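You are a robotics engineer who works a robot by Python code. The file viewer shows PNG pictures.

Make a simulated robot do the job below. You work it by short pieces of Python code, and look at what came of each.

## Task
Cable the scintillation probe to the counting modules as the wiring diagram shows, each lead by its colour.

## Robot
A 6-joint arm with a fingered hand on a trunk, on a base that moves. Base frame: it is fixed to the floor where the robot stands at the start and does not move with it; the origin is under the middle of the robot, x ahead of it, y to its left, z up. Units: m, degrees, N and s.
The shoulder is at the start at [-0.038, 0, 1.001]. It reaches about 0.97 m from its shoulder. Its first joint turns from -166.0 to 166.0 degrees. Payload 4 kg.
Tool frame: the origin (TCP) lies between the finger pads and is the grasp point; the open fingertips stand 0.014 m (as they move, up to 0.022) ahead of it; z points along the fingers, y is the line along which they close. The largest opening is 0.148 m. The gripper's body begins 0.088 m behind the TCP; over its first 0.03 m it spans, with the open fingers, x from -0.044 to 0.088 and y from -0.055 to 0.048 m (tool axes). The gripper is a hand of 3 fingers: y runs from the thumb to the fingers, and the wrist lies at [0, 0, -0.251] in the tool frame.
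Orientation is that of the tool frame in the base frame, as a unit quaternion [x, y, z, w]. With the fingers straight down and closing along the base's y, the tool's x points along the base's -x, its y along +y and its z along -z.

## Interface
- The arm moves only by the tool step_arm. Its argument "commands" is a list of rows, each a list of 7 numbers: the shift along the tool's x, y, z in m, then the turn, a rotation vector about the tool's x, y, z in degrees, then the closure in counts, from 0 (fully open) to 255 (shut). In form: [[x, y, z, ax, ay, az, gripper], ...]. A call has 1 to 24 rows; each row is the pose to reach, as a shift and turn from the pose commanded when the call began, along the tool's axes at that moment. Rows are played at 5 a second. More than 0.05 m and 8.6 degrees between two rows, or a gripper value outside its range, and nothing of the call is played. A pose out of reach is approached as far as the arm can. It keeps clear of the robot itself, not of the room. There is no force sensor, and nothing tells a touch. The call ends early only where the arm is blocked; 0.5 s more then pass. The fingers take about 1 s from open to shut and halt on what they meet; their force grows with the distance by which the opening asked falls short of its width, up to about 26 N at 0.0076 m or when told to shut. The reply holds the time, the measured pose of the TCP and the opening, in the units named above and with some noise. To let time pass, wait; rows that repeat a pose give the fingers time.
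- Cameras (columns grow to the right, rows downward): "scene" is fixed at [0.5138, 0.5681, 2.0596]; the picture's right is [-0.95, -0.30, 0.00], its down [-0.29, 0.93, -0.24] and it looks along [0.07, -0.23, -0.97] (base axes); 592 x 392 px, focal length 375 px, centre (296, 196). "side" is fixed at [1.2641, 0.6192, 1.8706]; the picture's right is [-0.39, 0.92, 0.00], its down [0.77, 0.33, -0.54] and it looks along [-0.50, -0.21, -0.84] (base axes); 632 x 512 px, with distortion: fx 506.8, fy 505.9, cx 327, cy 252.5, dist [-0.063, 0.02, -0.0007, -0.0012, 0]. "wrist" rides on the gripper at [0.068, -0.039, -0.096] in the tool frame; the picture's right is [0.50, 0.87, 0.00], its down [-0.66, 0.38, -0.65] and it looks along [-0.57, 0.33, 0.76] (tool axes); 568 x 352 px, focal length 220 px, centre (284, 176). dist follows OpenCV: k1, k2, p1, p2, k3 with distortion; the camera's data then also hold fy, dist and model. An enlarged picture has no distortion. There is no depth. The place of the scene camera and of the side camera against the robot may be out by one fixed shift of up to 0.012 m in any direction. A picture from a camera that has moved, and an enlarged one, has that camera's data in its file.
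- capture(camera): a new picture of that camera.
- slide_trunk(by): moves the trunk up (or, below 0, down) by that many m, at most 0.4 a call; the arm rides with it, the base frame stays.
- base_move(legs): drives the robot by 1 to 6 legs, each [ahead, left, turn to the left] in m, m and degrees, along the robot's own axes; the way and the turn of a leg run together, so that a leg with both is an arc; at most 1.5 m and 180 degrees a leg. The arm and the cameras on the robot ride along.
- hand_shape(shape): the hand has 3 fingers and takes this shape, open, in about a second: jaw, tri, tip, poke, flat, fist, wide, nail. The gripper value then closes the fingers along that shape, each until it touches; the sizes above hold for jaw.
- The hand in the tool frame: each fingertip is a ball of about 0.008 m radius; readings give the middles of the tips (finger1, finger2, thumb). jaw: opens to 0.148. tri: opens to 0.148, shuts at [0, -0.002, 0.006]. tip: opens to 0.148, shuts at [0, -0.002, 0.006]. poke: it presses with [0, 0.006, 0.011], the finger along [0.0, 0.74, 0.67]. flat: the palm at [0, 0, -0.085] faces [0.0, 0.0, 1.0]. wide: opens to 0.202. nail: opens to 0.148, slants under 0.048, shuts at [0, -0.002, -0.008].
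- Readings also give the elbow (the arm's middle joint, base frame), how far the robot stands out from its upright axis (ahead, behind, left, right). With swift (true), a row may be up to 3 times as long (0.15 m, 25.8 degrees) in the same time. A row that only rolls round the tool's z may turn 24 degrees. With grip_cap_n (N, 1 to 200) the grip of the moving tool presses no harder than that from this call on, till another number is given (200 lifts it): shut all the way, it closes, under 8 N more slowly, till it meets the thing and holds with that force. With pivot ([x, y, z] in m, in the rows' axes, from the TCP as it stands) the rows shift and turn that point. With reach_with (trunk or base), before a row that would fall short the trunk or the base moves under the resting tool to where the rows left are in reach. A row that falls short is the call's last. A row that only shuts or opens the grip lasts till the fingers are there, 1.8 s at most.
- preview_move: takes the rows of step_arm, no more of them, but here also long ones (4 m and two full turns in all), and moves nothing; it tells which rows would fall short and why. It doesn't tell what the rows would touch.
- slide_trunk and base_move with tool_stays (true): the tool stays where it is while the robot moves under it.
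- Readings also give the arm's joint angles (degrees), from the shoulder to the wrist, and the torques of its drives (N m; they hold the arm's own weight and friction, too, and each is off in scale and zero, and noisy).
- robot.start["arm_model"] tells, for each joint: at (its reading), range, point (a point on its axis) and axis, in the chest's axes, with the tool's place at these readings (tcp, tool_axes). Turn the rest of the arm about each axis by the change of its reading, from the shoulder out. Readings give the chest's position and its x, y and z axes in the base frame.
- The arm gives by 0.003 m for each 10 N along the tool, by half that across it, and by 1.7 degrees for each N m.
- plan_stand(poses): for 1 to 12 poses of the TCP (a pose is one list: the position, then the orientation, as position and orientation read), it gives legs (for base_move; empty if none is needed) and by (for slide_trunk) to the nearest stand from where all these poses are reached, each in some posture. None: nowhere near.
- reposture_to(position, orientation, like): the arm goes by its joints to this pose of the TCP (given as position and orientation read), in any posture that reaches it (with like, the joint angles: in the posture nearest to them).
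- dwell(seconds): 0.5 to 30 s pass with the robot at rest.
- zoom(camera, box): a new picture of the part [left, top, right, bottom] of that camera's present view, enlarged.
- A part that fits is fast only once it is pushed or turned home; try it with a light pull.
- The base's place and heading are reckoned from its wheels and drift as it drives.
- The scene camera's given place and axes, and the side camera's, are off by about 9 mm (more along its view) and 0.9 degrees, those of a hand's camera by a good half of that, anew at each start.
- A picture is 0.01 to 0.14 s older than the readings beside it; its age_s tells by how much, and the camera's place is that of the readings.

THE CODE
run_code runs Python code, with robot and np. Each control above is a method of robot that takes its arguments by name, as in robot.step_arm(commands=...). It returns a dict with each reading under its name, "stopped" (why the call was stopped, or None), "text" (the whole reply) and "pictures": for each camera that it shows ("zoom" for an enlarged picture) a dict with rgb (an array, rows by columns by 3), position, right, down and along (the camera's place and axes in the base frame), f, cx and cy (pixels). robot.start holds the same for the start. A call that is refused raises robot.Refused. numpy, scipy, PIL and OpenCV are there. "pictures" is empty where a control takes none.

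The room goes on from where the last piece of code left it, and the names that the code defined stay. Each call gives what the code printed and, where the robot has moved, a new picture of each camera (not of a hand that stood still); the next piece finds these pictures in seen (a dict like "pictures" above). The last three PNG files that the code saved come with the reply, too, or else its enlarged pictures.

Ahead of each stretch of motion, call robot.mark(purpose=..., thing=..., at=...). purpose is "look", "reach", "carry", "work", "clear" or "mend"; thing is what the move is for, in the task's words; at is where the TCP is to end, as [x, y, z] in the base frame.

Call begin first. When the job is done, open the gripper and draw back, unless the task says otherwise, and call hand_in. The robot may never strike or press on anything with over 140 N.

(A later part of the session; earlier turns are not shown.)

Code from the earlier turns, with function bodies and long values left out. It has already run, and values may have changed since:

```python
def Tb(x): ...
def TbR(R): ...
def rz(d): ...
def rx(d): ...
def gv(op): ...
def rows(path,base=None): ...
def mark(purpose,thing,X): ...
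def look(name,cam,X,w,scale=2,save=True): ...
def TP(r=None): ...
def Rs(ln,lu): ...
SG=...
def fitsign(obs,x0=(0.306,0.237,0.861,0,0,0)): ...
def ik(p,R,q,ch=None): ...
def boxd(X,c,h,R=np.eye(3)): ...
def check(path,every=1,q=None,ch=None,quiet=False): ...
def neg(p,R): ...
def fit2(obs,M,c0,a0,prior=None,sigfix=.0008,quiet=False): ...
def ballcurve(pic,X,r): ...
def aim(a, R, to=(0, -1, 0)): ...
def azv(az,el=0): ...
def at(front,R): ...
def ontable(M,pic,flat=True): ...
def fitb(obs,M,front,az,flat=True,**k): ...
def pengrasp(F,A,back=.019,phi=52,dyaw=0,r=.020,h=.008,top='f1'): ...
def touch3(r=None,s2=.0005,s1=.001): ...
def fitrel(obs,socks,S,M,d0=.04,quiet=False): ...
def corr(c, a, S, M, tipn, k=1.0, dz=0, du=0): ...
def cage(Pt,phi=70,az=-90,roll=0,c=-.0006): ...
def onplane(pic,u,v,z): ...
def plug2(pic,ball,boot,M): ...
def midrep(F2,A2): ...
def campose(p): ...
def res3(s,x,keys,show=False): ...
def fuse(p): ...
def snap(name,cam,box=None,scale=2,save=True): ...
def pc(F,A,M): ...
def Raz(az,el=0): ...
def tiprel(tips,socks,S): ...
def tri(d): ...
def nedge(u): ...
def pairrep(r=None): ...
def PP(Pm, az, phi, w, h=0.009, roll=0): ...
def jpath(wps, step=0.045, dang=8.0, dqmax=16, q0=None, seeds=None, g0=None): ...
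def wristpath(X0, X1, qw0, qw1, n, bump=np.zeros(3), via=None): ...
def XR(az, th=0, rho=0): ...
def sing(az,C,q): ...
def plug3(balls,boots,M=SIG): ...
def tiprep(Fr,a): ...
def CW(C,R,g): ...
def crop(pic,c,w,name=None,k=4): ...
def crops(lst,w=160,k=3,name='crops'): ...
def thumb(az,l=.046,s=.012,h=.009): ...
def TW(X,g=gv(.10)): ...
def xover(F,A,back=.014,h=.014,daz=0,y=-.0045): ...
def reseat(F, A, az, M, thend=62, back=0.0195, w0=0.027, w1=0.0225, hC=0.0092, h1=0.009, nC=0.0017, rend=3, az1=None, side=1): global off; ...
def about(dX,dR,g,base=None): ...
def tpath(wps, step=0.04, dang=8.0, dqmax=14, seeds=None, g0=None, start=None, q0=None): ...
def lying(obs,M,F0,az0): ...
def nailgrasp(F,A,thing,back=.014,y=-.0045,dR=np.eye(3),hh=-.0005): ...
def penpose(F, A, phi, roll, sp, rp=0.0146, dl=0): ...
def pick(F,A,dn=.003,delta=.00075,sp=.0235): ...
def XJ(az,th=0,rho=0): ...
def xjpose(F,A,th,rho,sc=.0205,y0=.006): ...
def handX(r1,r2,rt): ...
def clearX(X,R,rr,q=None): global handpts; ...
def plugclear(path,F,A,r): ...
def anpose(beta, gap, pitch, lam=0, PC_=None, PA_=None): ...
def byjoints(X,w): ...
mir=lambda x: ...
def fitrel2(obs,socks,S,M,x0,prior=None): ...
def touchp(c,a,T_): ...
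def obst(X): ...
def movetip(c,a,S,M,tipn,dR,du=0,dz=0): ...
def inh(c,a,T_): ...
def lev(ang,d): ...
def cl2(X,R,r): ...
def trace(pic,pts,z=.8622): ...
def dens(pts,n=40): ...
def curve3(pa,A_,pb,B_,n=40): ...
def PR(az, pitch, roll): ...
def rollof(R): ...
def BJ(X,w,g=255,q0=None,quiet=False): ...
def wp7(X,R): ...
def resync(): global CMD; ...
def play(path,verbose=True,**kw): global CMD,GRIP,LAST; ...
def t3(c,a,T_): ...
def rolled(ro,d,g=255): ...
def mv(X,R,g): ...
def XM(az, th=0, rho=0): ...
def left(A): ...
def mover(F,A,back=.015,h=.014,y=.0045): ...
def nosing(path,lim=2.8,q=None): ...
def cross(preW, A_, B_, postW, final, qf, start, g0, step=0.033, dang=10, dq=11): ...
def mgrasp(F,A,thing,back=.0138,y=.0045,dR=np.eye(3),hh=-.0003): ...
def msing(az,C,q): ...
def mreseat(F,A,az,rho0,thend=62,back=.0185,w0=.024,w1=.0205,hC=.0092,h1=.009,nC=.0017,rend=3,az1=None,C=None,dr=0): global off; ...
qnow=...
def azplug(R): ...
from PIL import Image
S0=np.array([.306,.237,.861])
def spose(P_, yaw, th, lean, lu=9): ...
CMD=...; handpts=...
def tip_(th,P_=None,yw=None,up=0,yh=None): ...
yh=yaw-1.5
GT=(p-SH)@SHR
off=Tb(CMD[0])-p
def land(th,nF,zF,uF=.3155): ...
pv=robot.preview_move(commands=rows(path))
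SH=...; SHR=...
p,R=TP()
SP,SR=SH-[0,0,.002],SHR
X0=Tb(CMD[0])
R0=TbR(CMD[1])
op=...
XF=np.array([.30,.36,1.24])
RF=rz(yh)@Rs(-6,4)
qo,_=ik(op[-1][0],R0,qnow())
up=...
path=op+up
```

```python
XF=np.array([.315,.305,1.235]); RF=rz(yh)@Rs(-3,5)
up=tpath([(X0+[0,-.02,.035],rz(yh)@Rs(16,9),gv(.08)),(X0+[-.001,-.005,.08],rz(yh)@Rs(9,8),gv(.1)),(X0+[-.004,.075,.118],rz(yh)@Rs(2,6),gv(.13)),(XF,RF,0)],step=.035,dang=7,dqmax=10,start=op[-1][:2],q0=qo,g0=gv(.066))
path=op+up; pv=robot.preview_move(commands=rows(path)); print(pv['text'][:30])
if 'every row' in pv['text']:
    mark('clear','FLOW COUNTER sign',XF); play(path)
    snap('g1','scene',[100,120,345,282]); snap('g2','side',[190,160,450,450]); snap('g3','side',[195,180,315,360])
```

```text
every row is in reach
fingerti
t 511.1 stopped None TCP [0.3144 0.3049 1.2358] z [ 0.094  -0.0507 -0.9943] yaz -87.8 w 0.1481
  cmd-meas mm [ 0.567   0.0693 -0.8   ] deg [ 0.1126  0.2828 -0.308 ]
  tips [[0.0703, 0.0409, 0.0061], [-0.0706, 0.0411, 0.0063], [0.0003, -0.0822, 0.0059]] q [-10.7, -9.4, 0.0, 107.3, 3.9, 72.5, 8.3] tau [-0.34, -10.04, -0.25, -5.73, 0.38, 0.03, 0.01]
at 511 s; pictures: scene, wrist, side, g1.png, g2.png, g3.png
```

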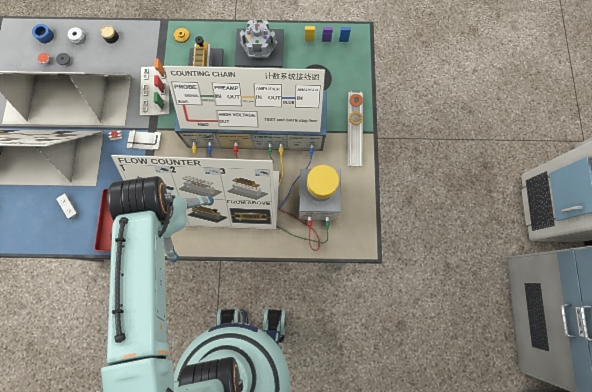

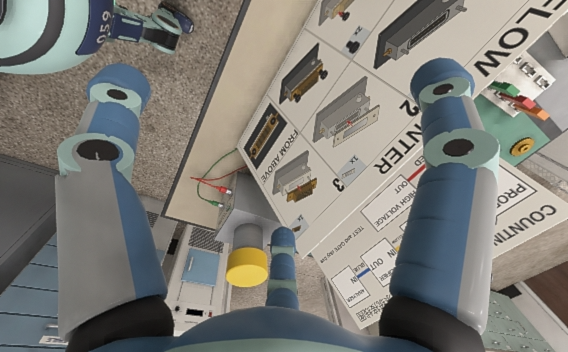

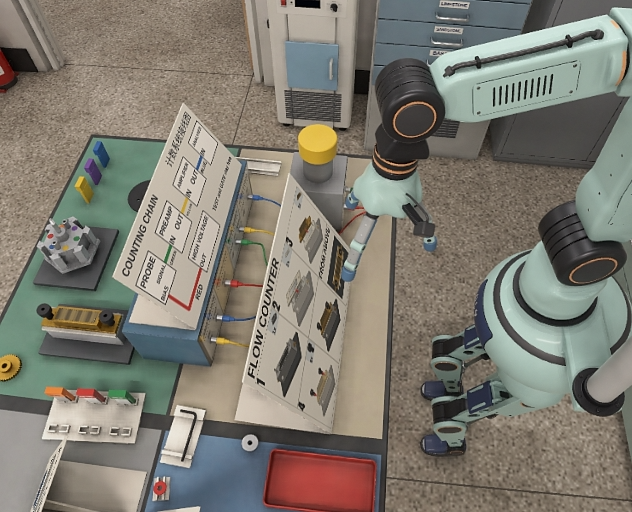

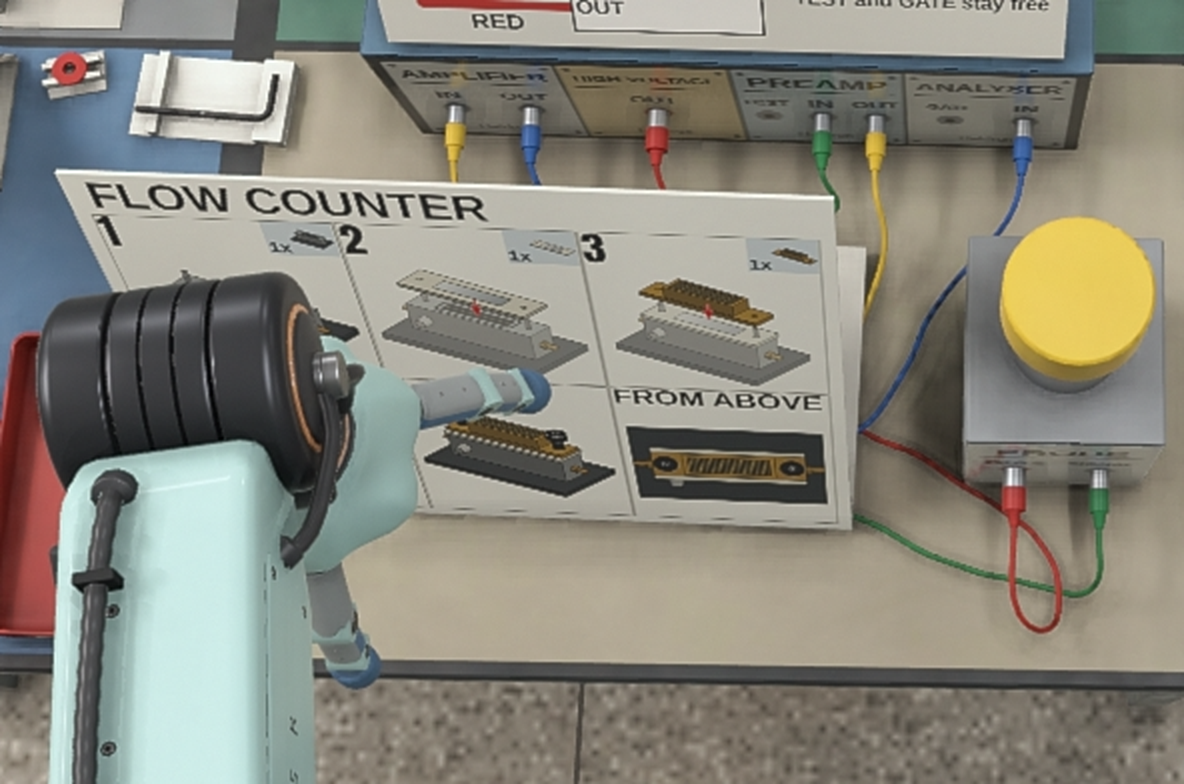

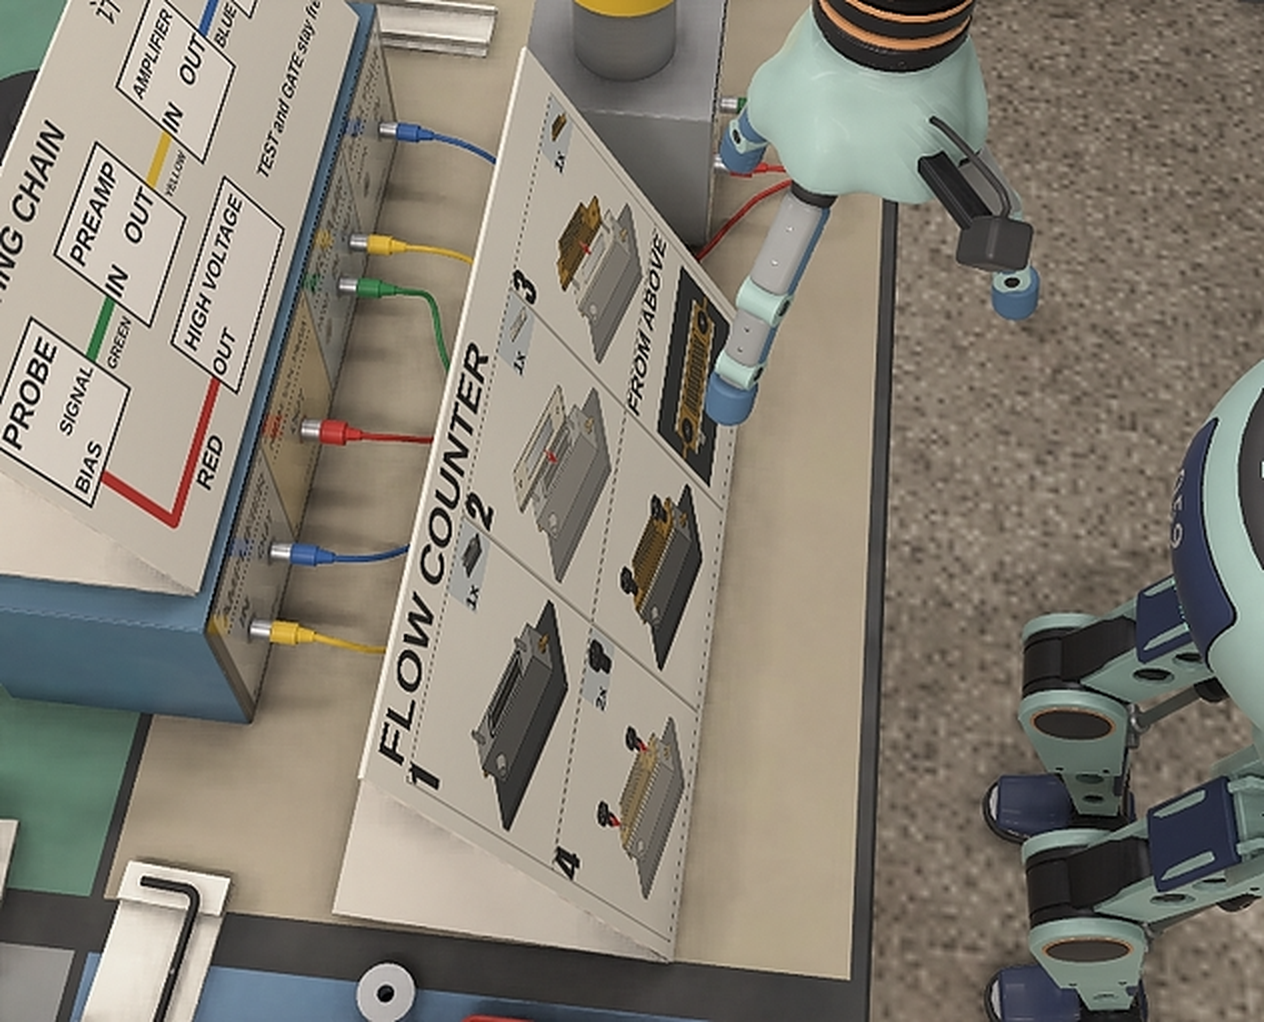

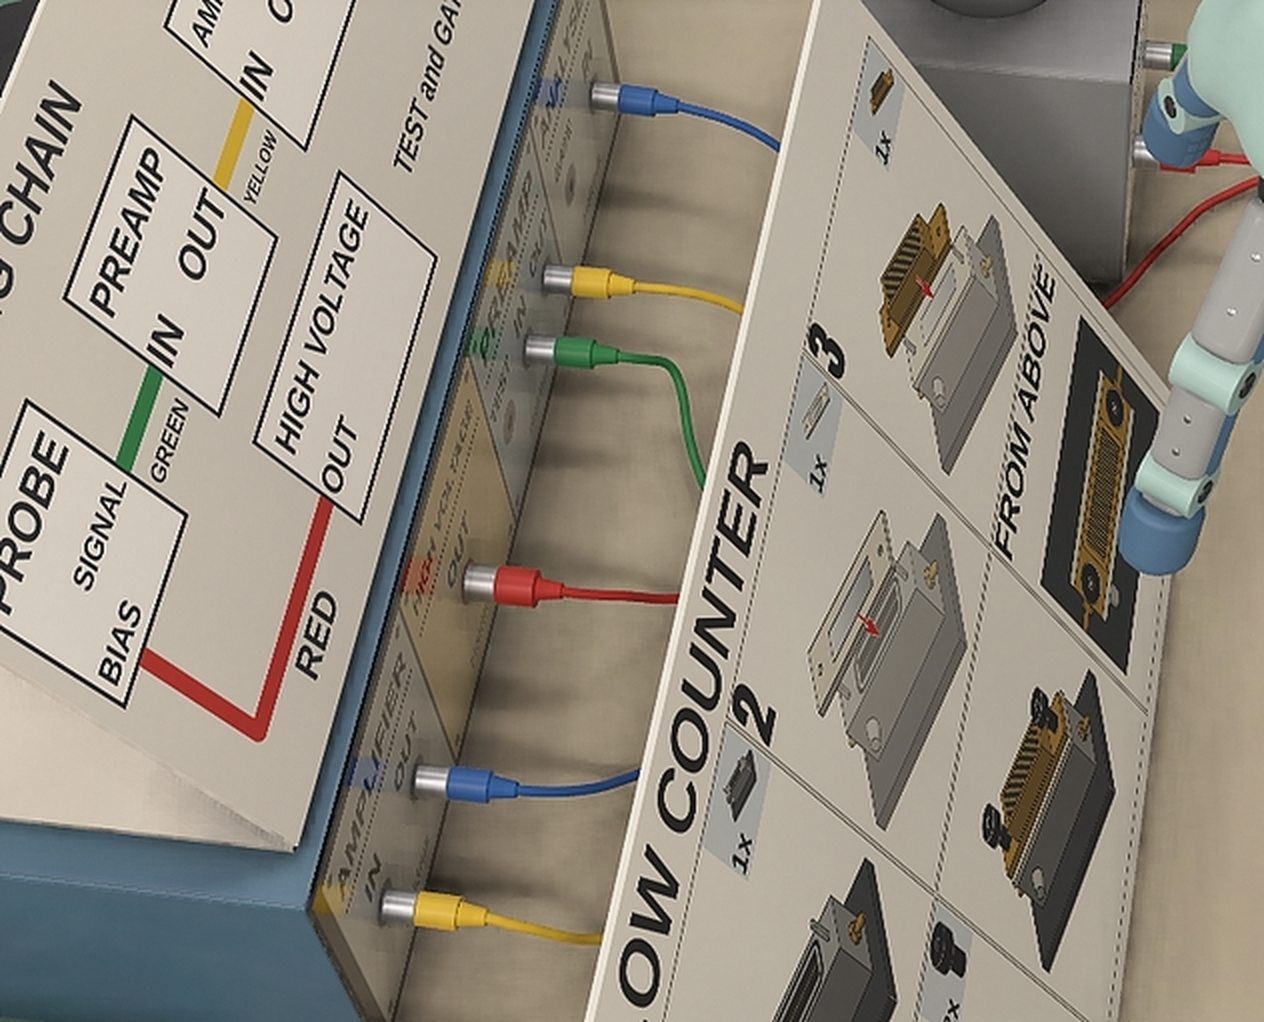

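```python
SH,SHR=fitsign([('g1','tn',834,202),('g1','tf',55,174),('g1','fn',867,248),('g1','bn',851,529),('g2','tf',366,777),('g2','tn',529,50),('g2','ff',333,912),('g2','bf',671,961)],(.316,.27,.862,-2,0,0))
for k,v in list(SG.items())+[('foot centre',[0,-.095,0]),('board centre',[0,-.074,.132]),('top mid',[0,-.1485,.263])]:
    d=SH+SHR@np.array(v)-S0-np.array(v); print(k,(d*1e3).round(0),round(np.linalg.norm(d)*1e3))
for cam in ('scene','side'):
    a_=np.asarray(robot.start['pictures'][cam]['rgb']).astype(float); b_=np.asarray(robot.capture(camera=cam)['pictures'][cam]['rgb']).astype(float)
    im=Image.fromarray(((a_+b_)/2).astype('uint8')); im=im.resize((im.width*2,im.height*2),Image.LANCZOS); im.save(f'blend_{cam}.png')
```

```text
sign [ 0.3189  0.2663  0.8627 -2.6131  0.8797 -1.0971] res mm [-1.9  0.3  1.2  0.5 -1.2  0.6 -0.4 -0.4  0.1 -0.8 -0.5 -0.4  0.4 -0.4 -0.5 -0.3]
tf [0.5293 0.1259 1.1289]
tn [0.1115 0.1339 1.1354]
bf [0.5279 0.2624 0.8625]
bn [0.11   0.2704 0.8689]
ff [0.5244 0.0726 0.8701]
fn [0.1065 0.0806 0.8766]
g1 [0.1902 0.089  0.8748]
g2 [0.441  0.0842 0.871 ]
tf [14. 37.  5.] 40
tn [14. 45. 11.] 49
bf [13. 25. -2.] 29
bn [13. 33.  5.] 36
ff [ 9. 26.  7.] 28
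fn [ 9. 34. 14.] 37
g1 [10. 32. 12.] 35
g2 [10. 27.  8.] 30
foot centre [11. 29.  6.] 32
board centre [14. 35.  5.] 38
top mid [14. 41.  8.] 45
at 511 s; pictures: blend_scene.png, blend_side.png
```

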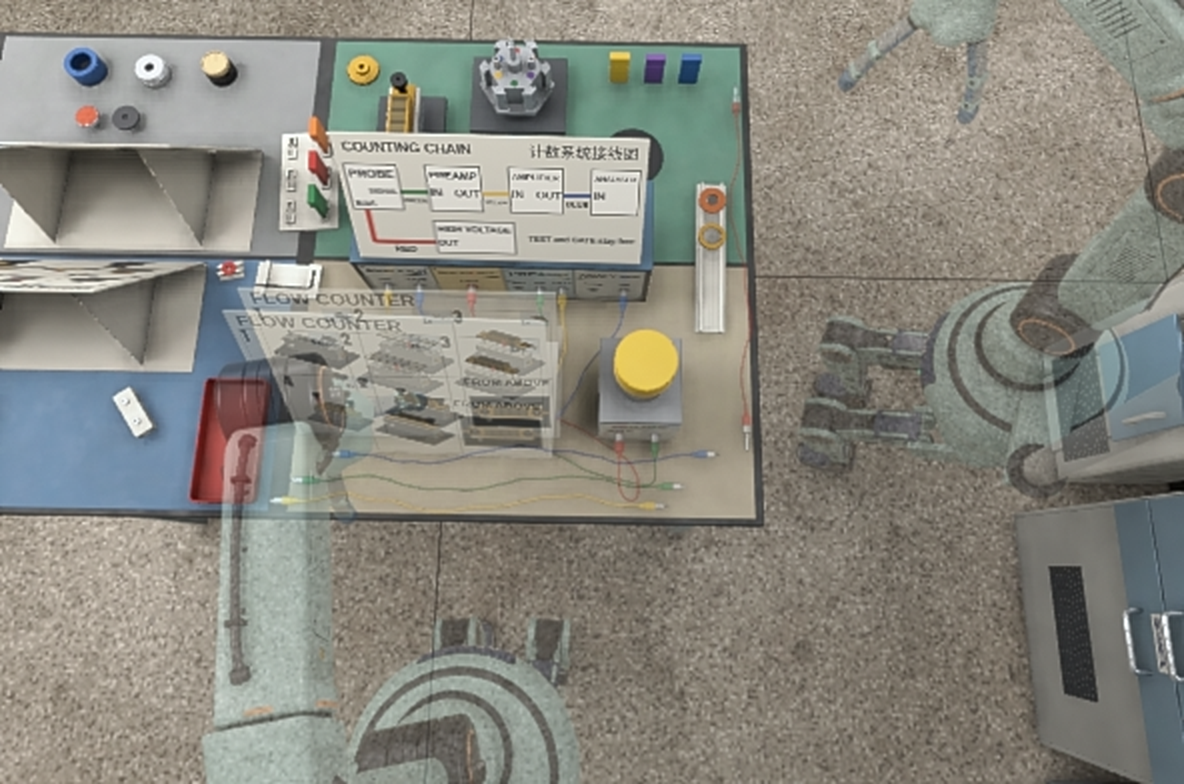

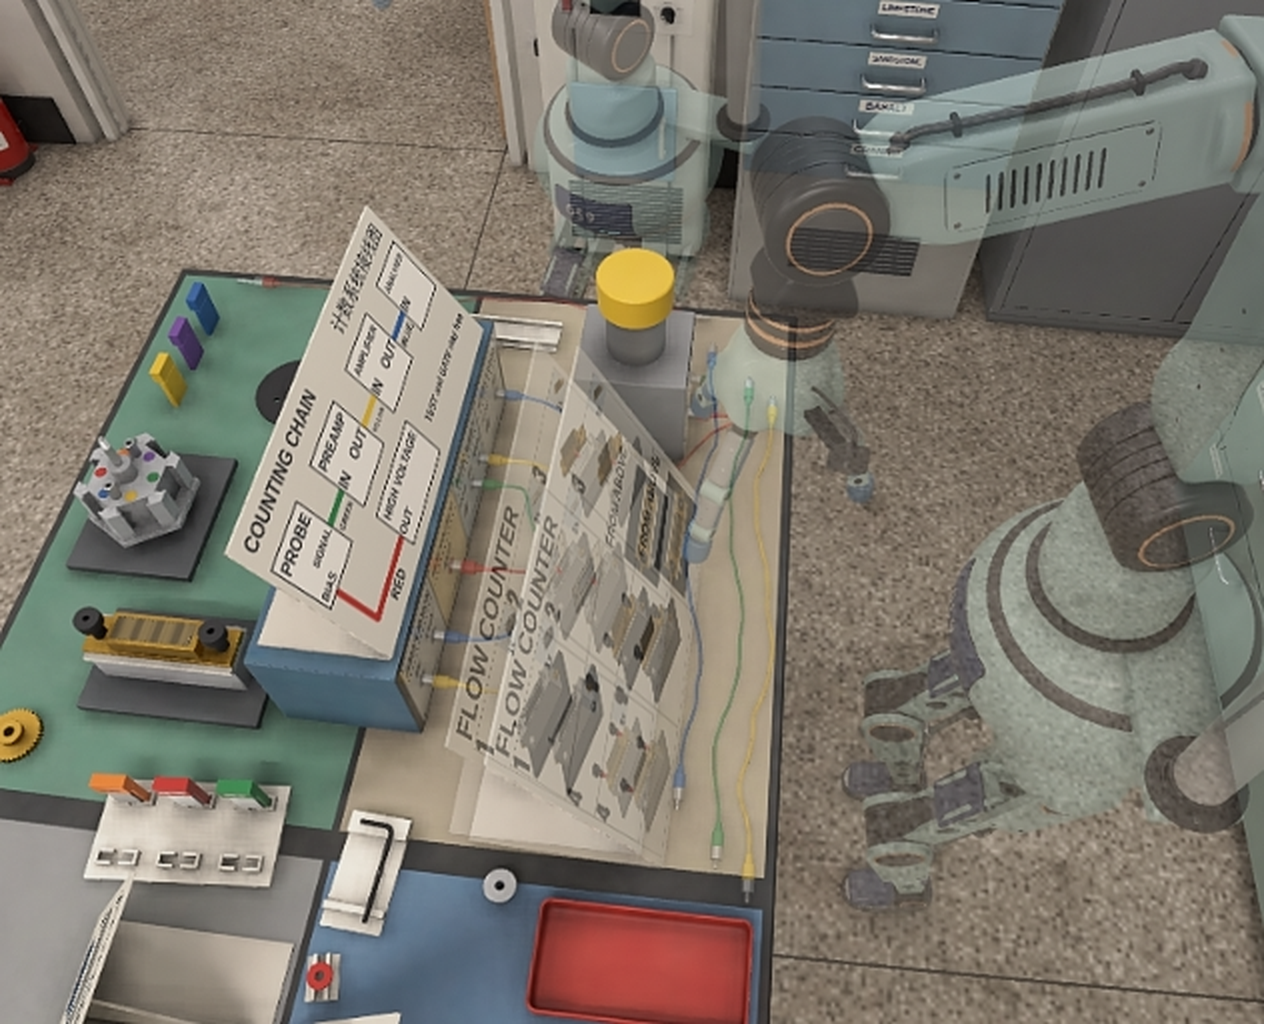

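```python
a0=snap('f0','side',[190,160,450,450],save=False)['rgb'].astype(float)
r=robot.dwell(seconds=3)
a1=snap('f0','side',[190,160,450,450],save=False)['rgb'].astype(float)
import cv2
g0_,g1_=[cv2.GaussianBlur(x.mean(2).astype('float32'),(0,0),1.5) for x in (a0,a1)]
h,w=g0_.shape; sl_=(slice(int(h*.45),int(h*.9)),slice(int(w*.3),int(w*.52)))
print('sign drift px',cv2.phaseCorrelate(g0_[sl_].copy(),g1_[sl_].copy()))
look('f1','side',np.array([.32,.02,.914]),110); look('f2','side',np.array([.07,.02,.914]),90); look('f3','scene',np.array([-.023,.26,.914]),60)
```

```text
sign drift px ((0.0008007712817601487, -0.0013989325169063704), 0.9998829925105114)
at 514 s; pictures: scene, wrist, side, f1.png, f2.png, f3.png
```

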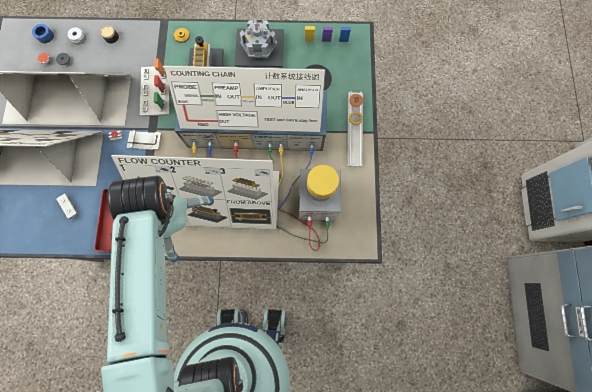

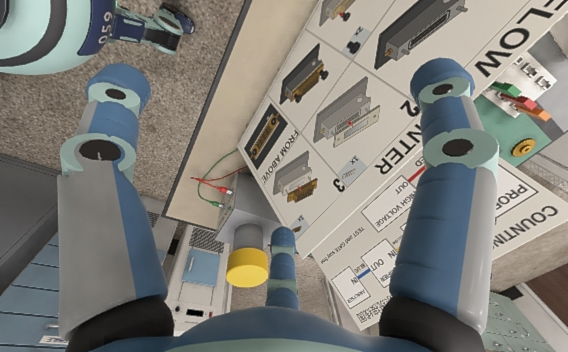

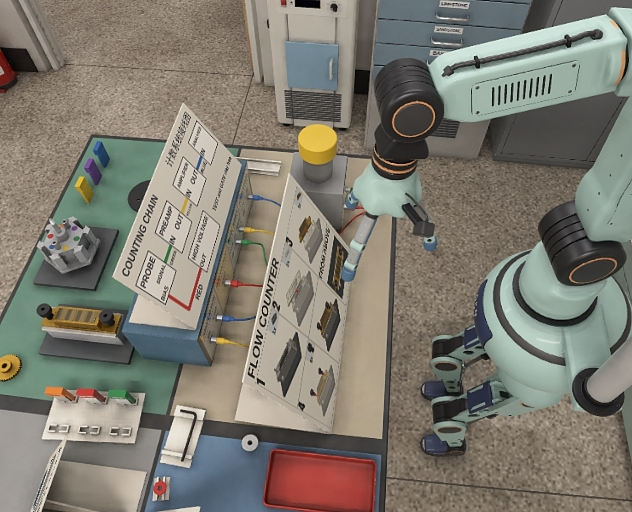

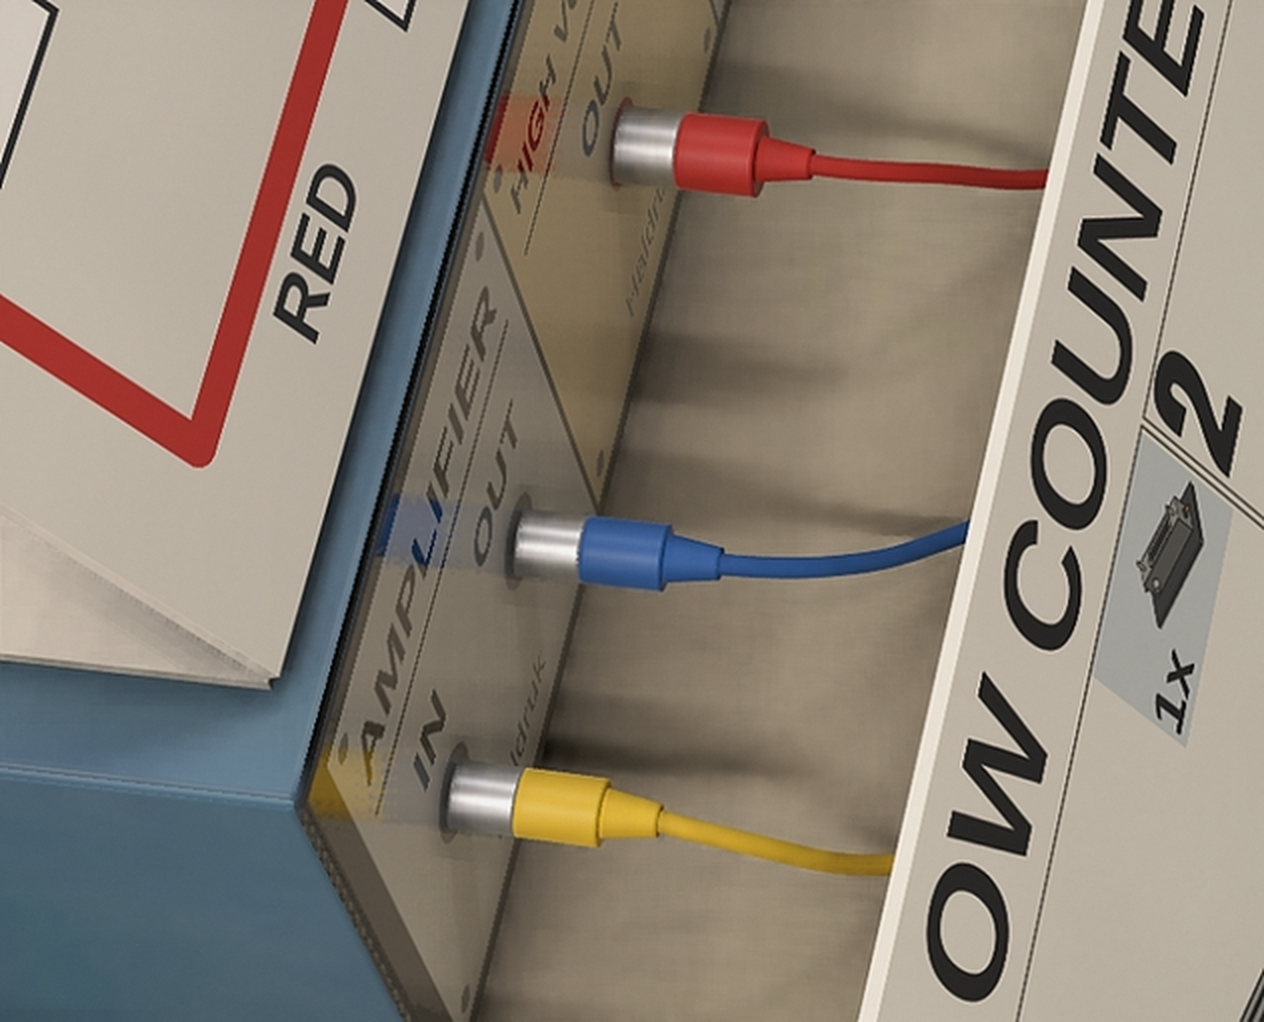

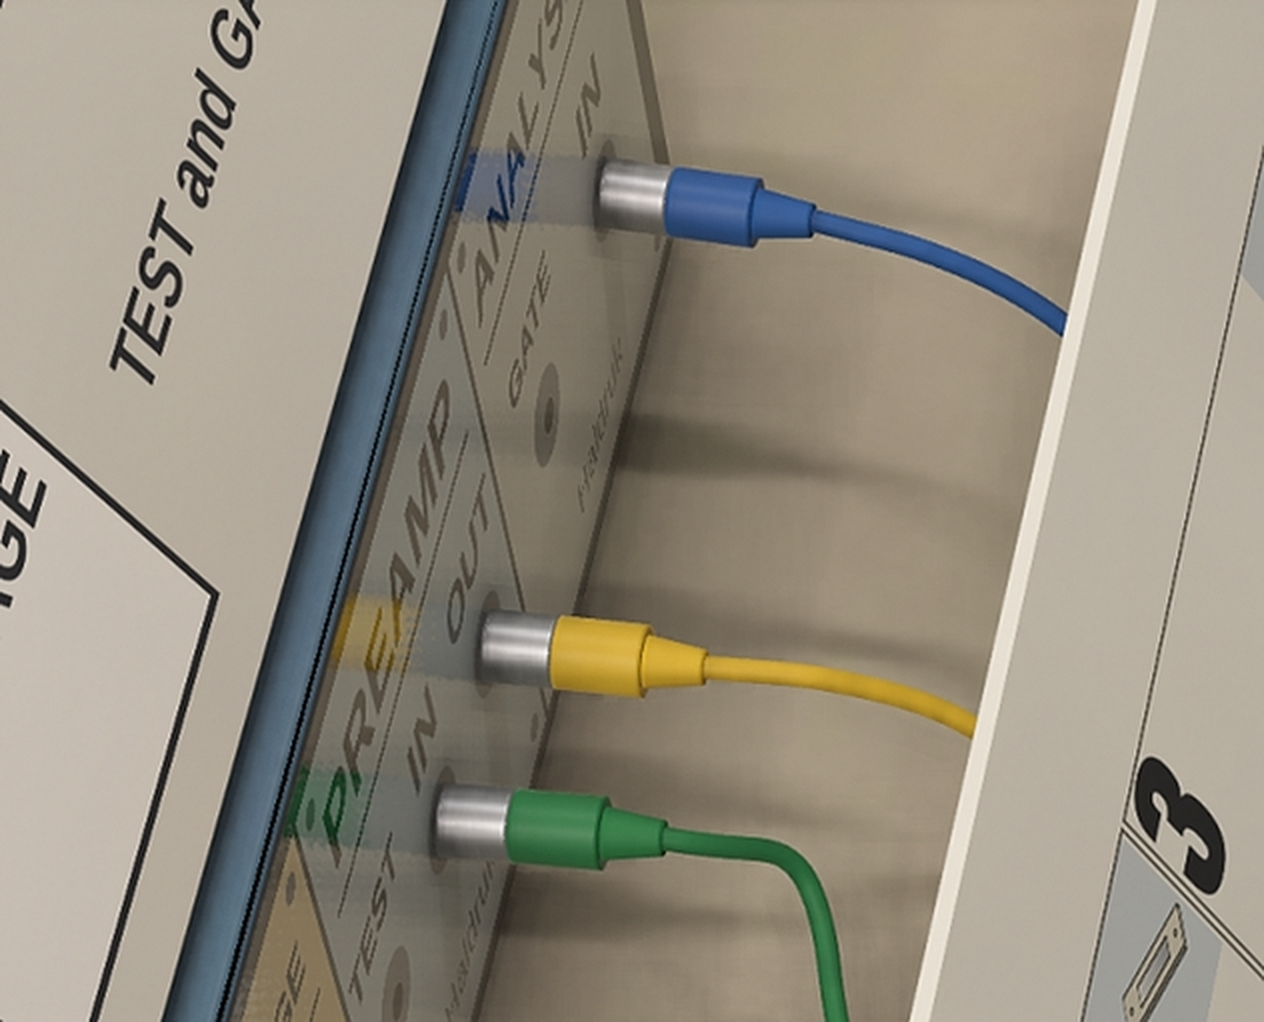

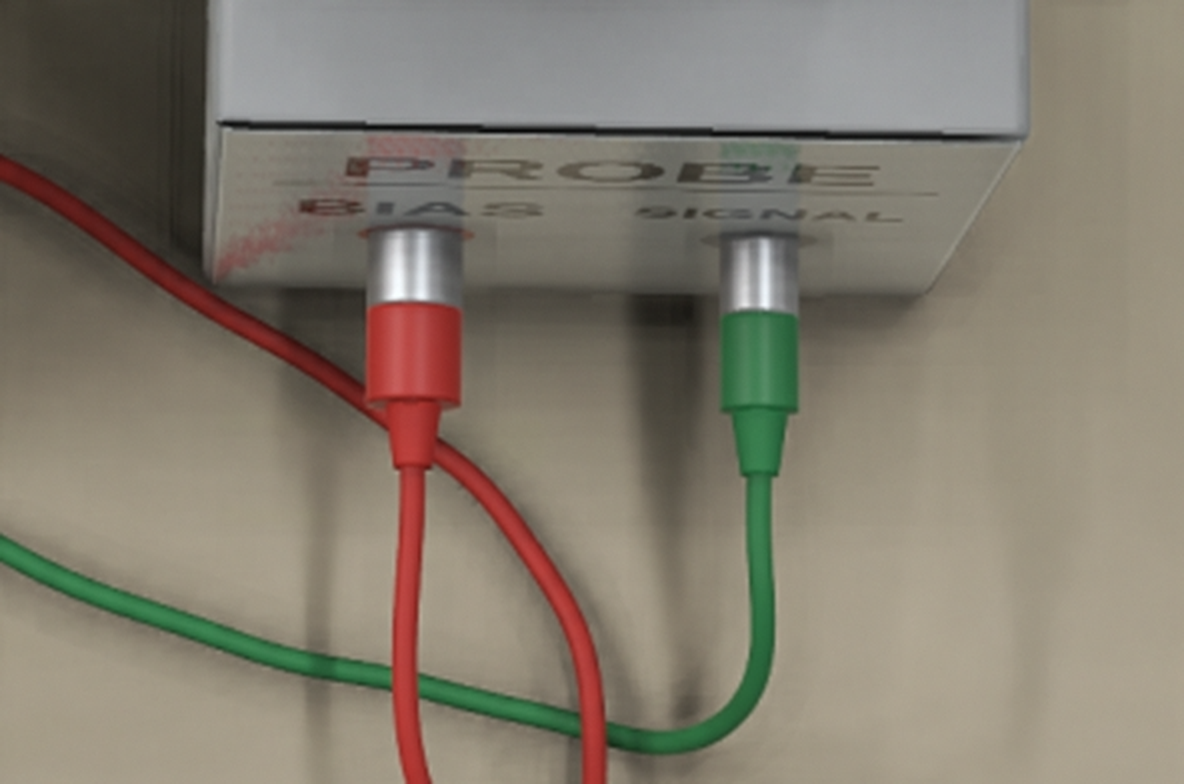

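Request:
hand_in()

```text
Handed in.
```

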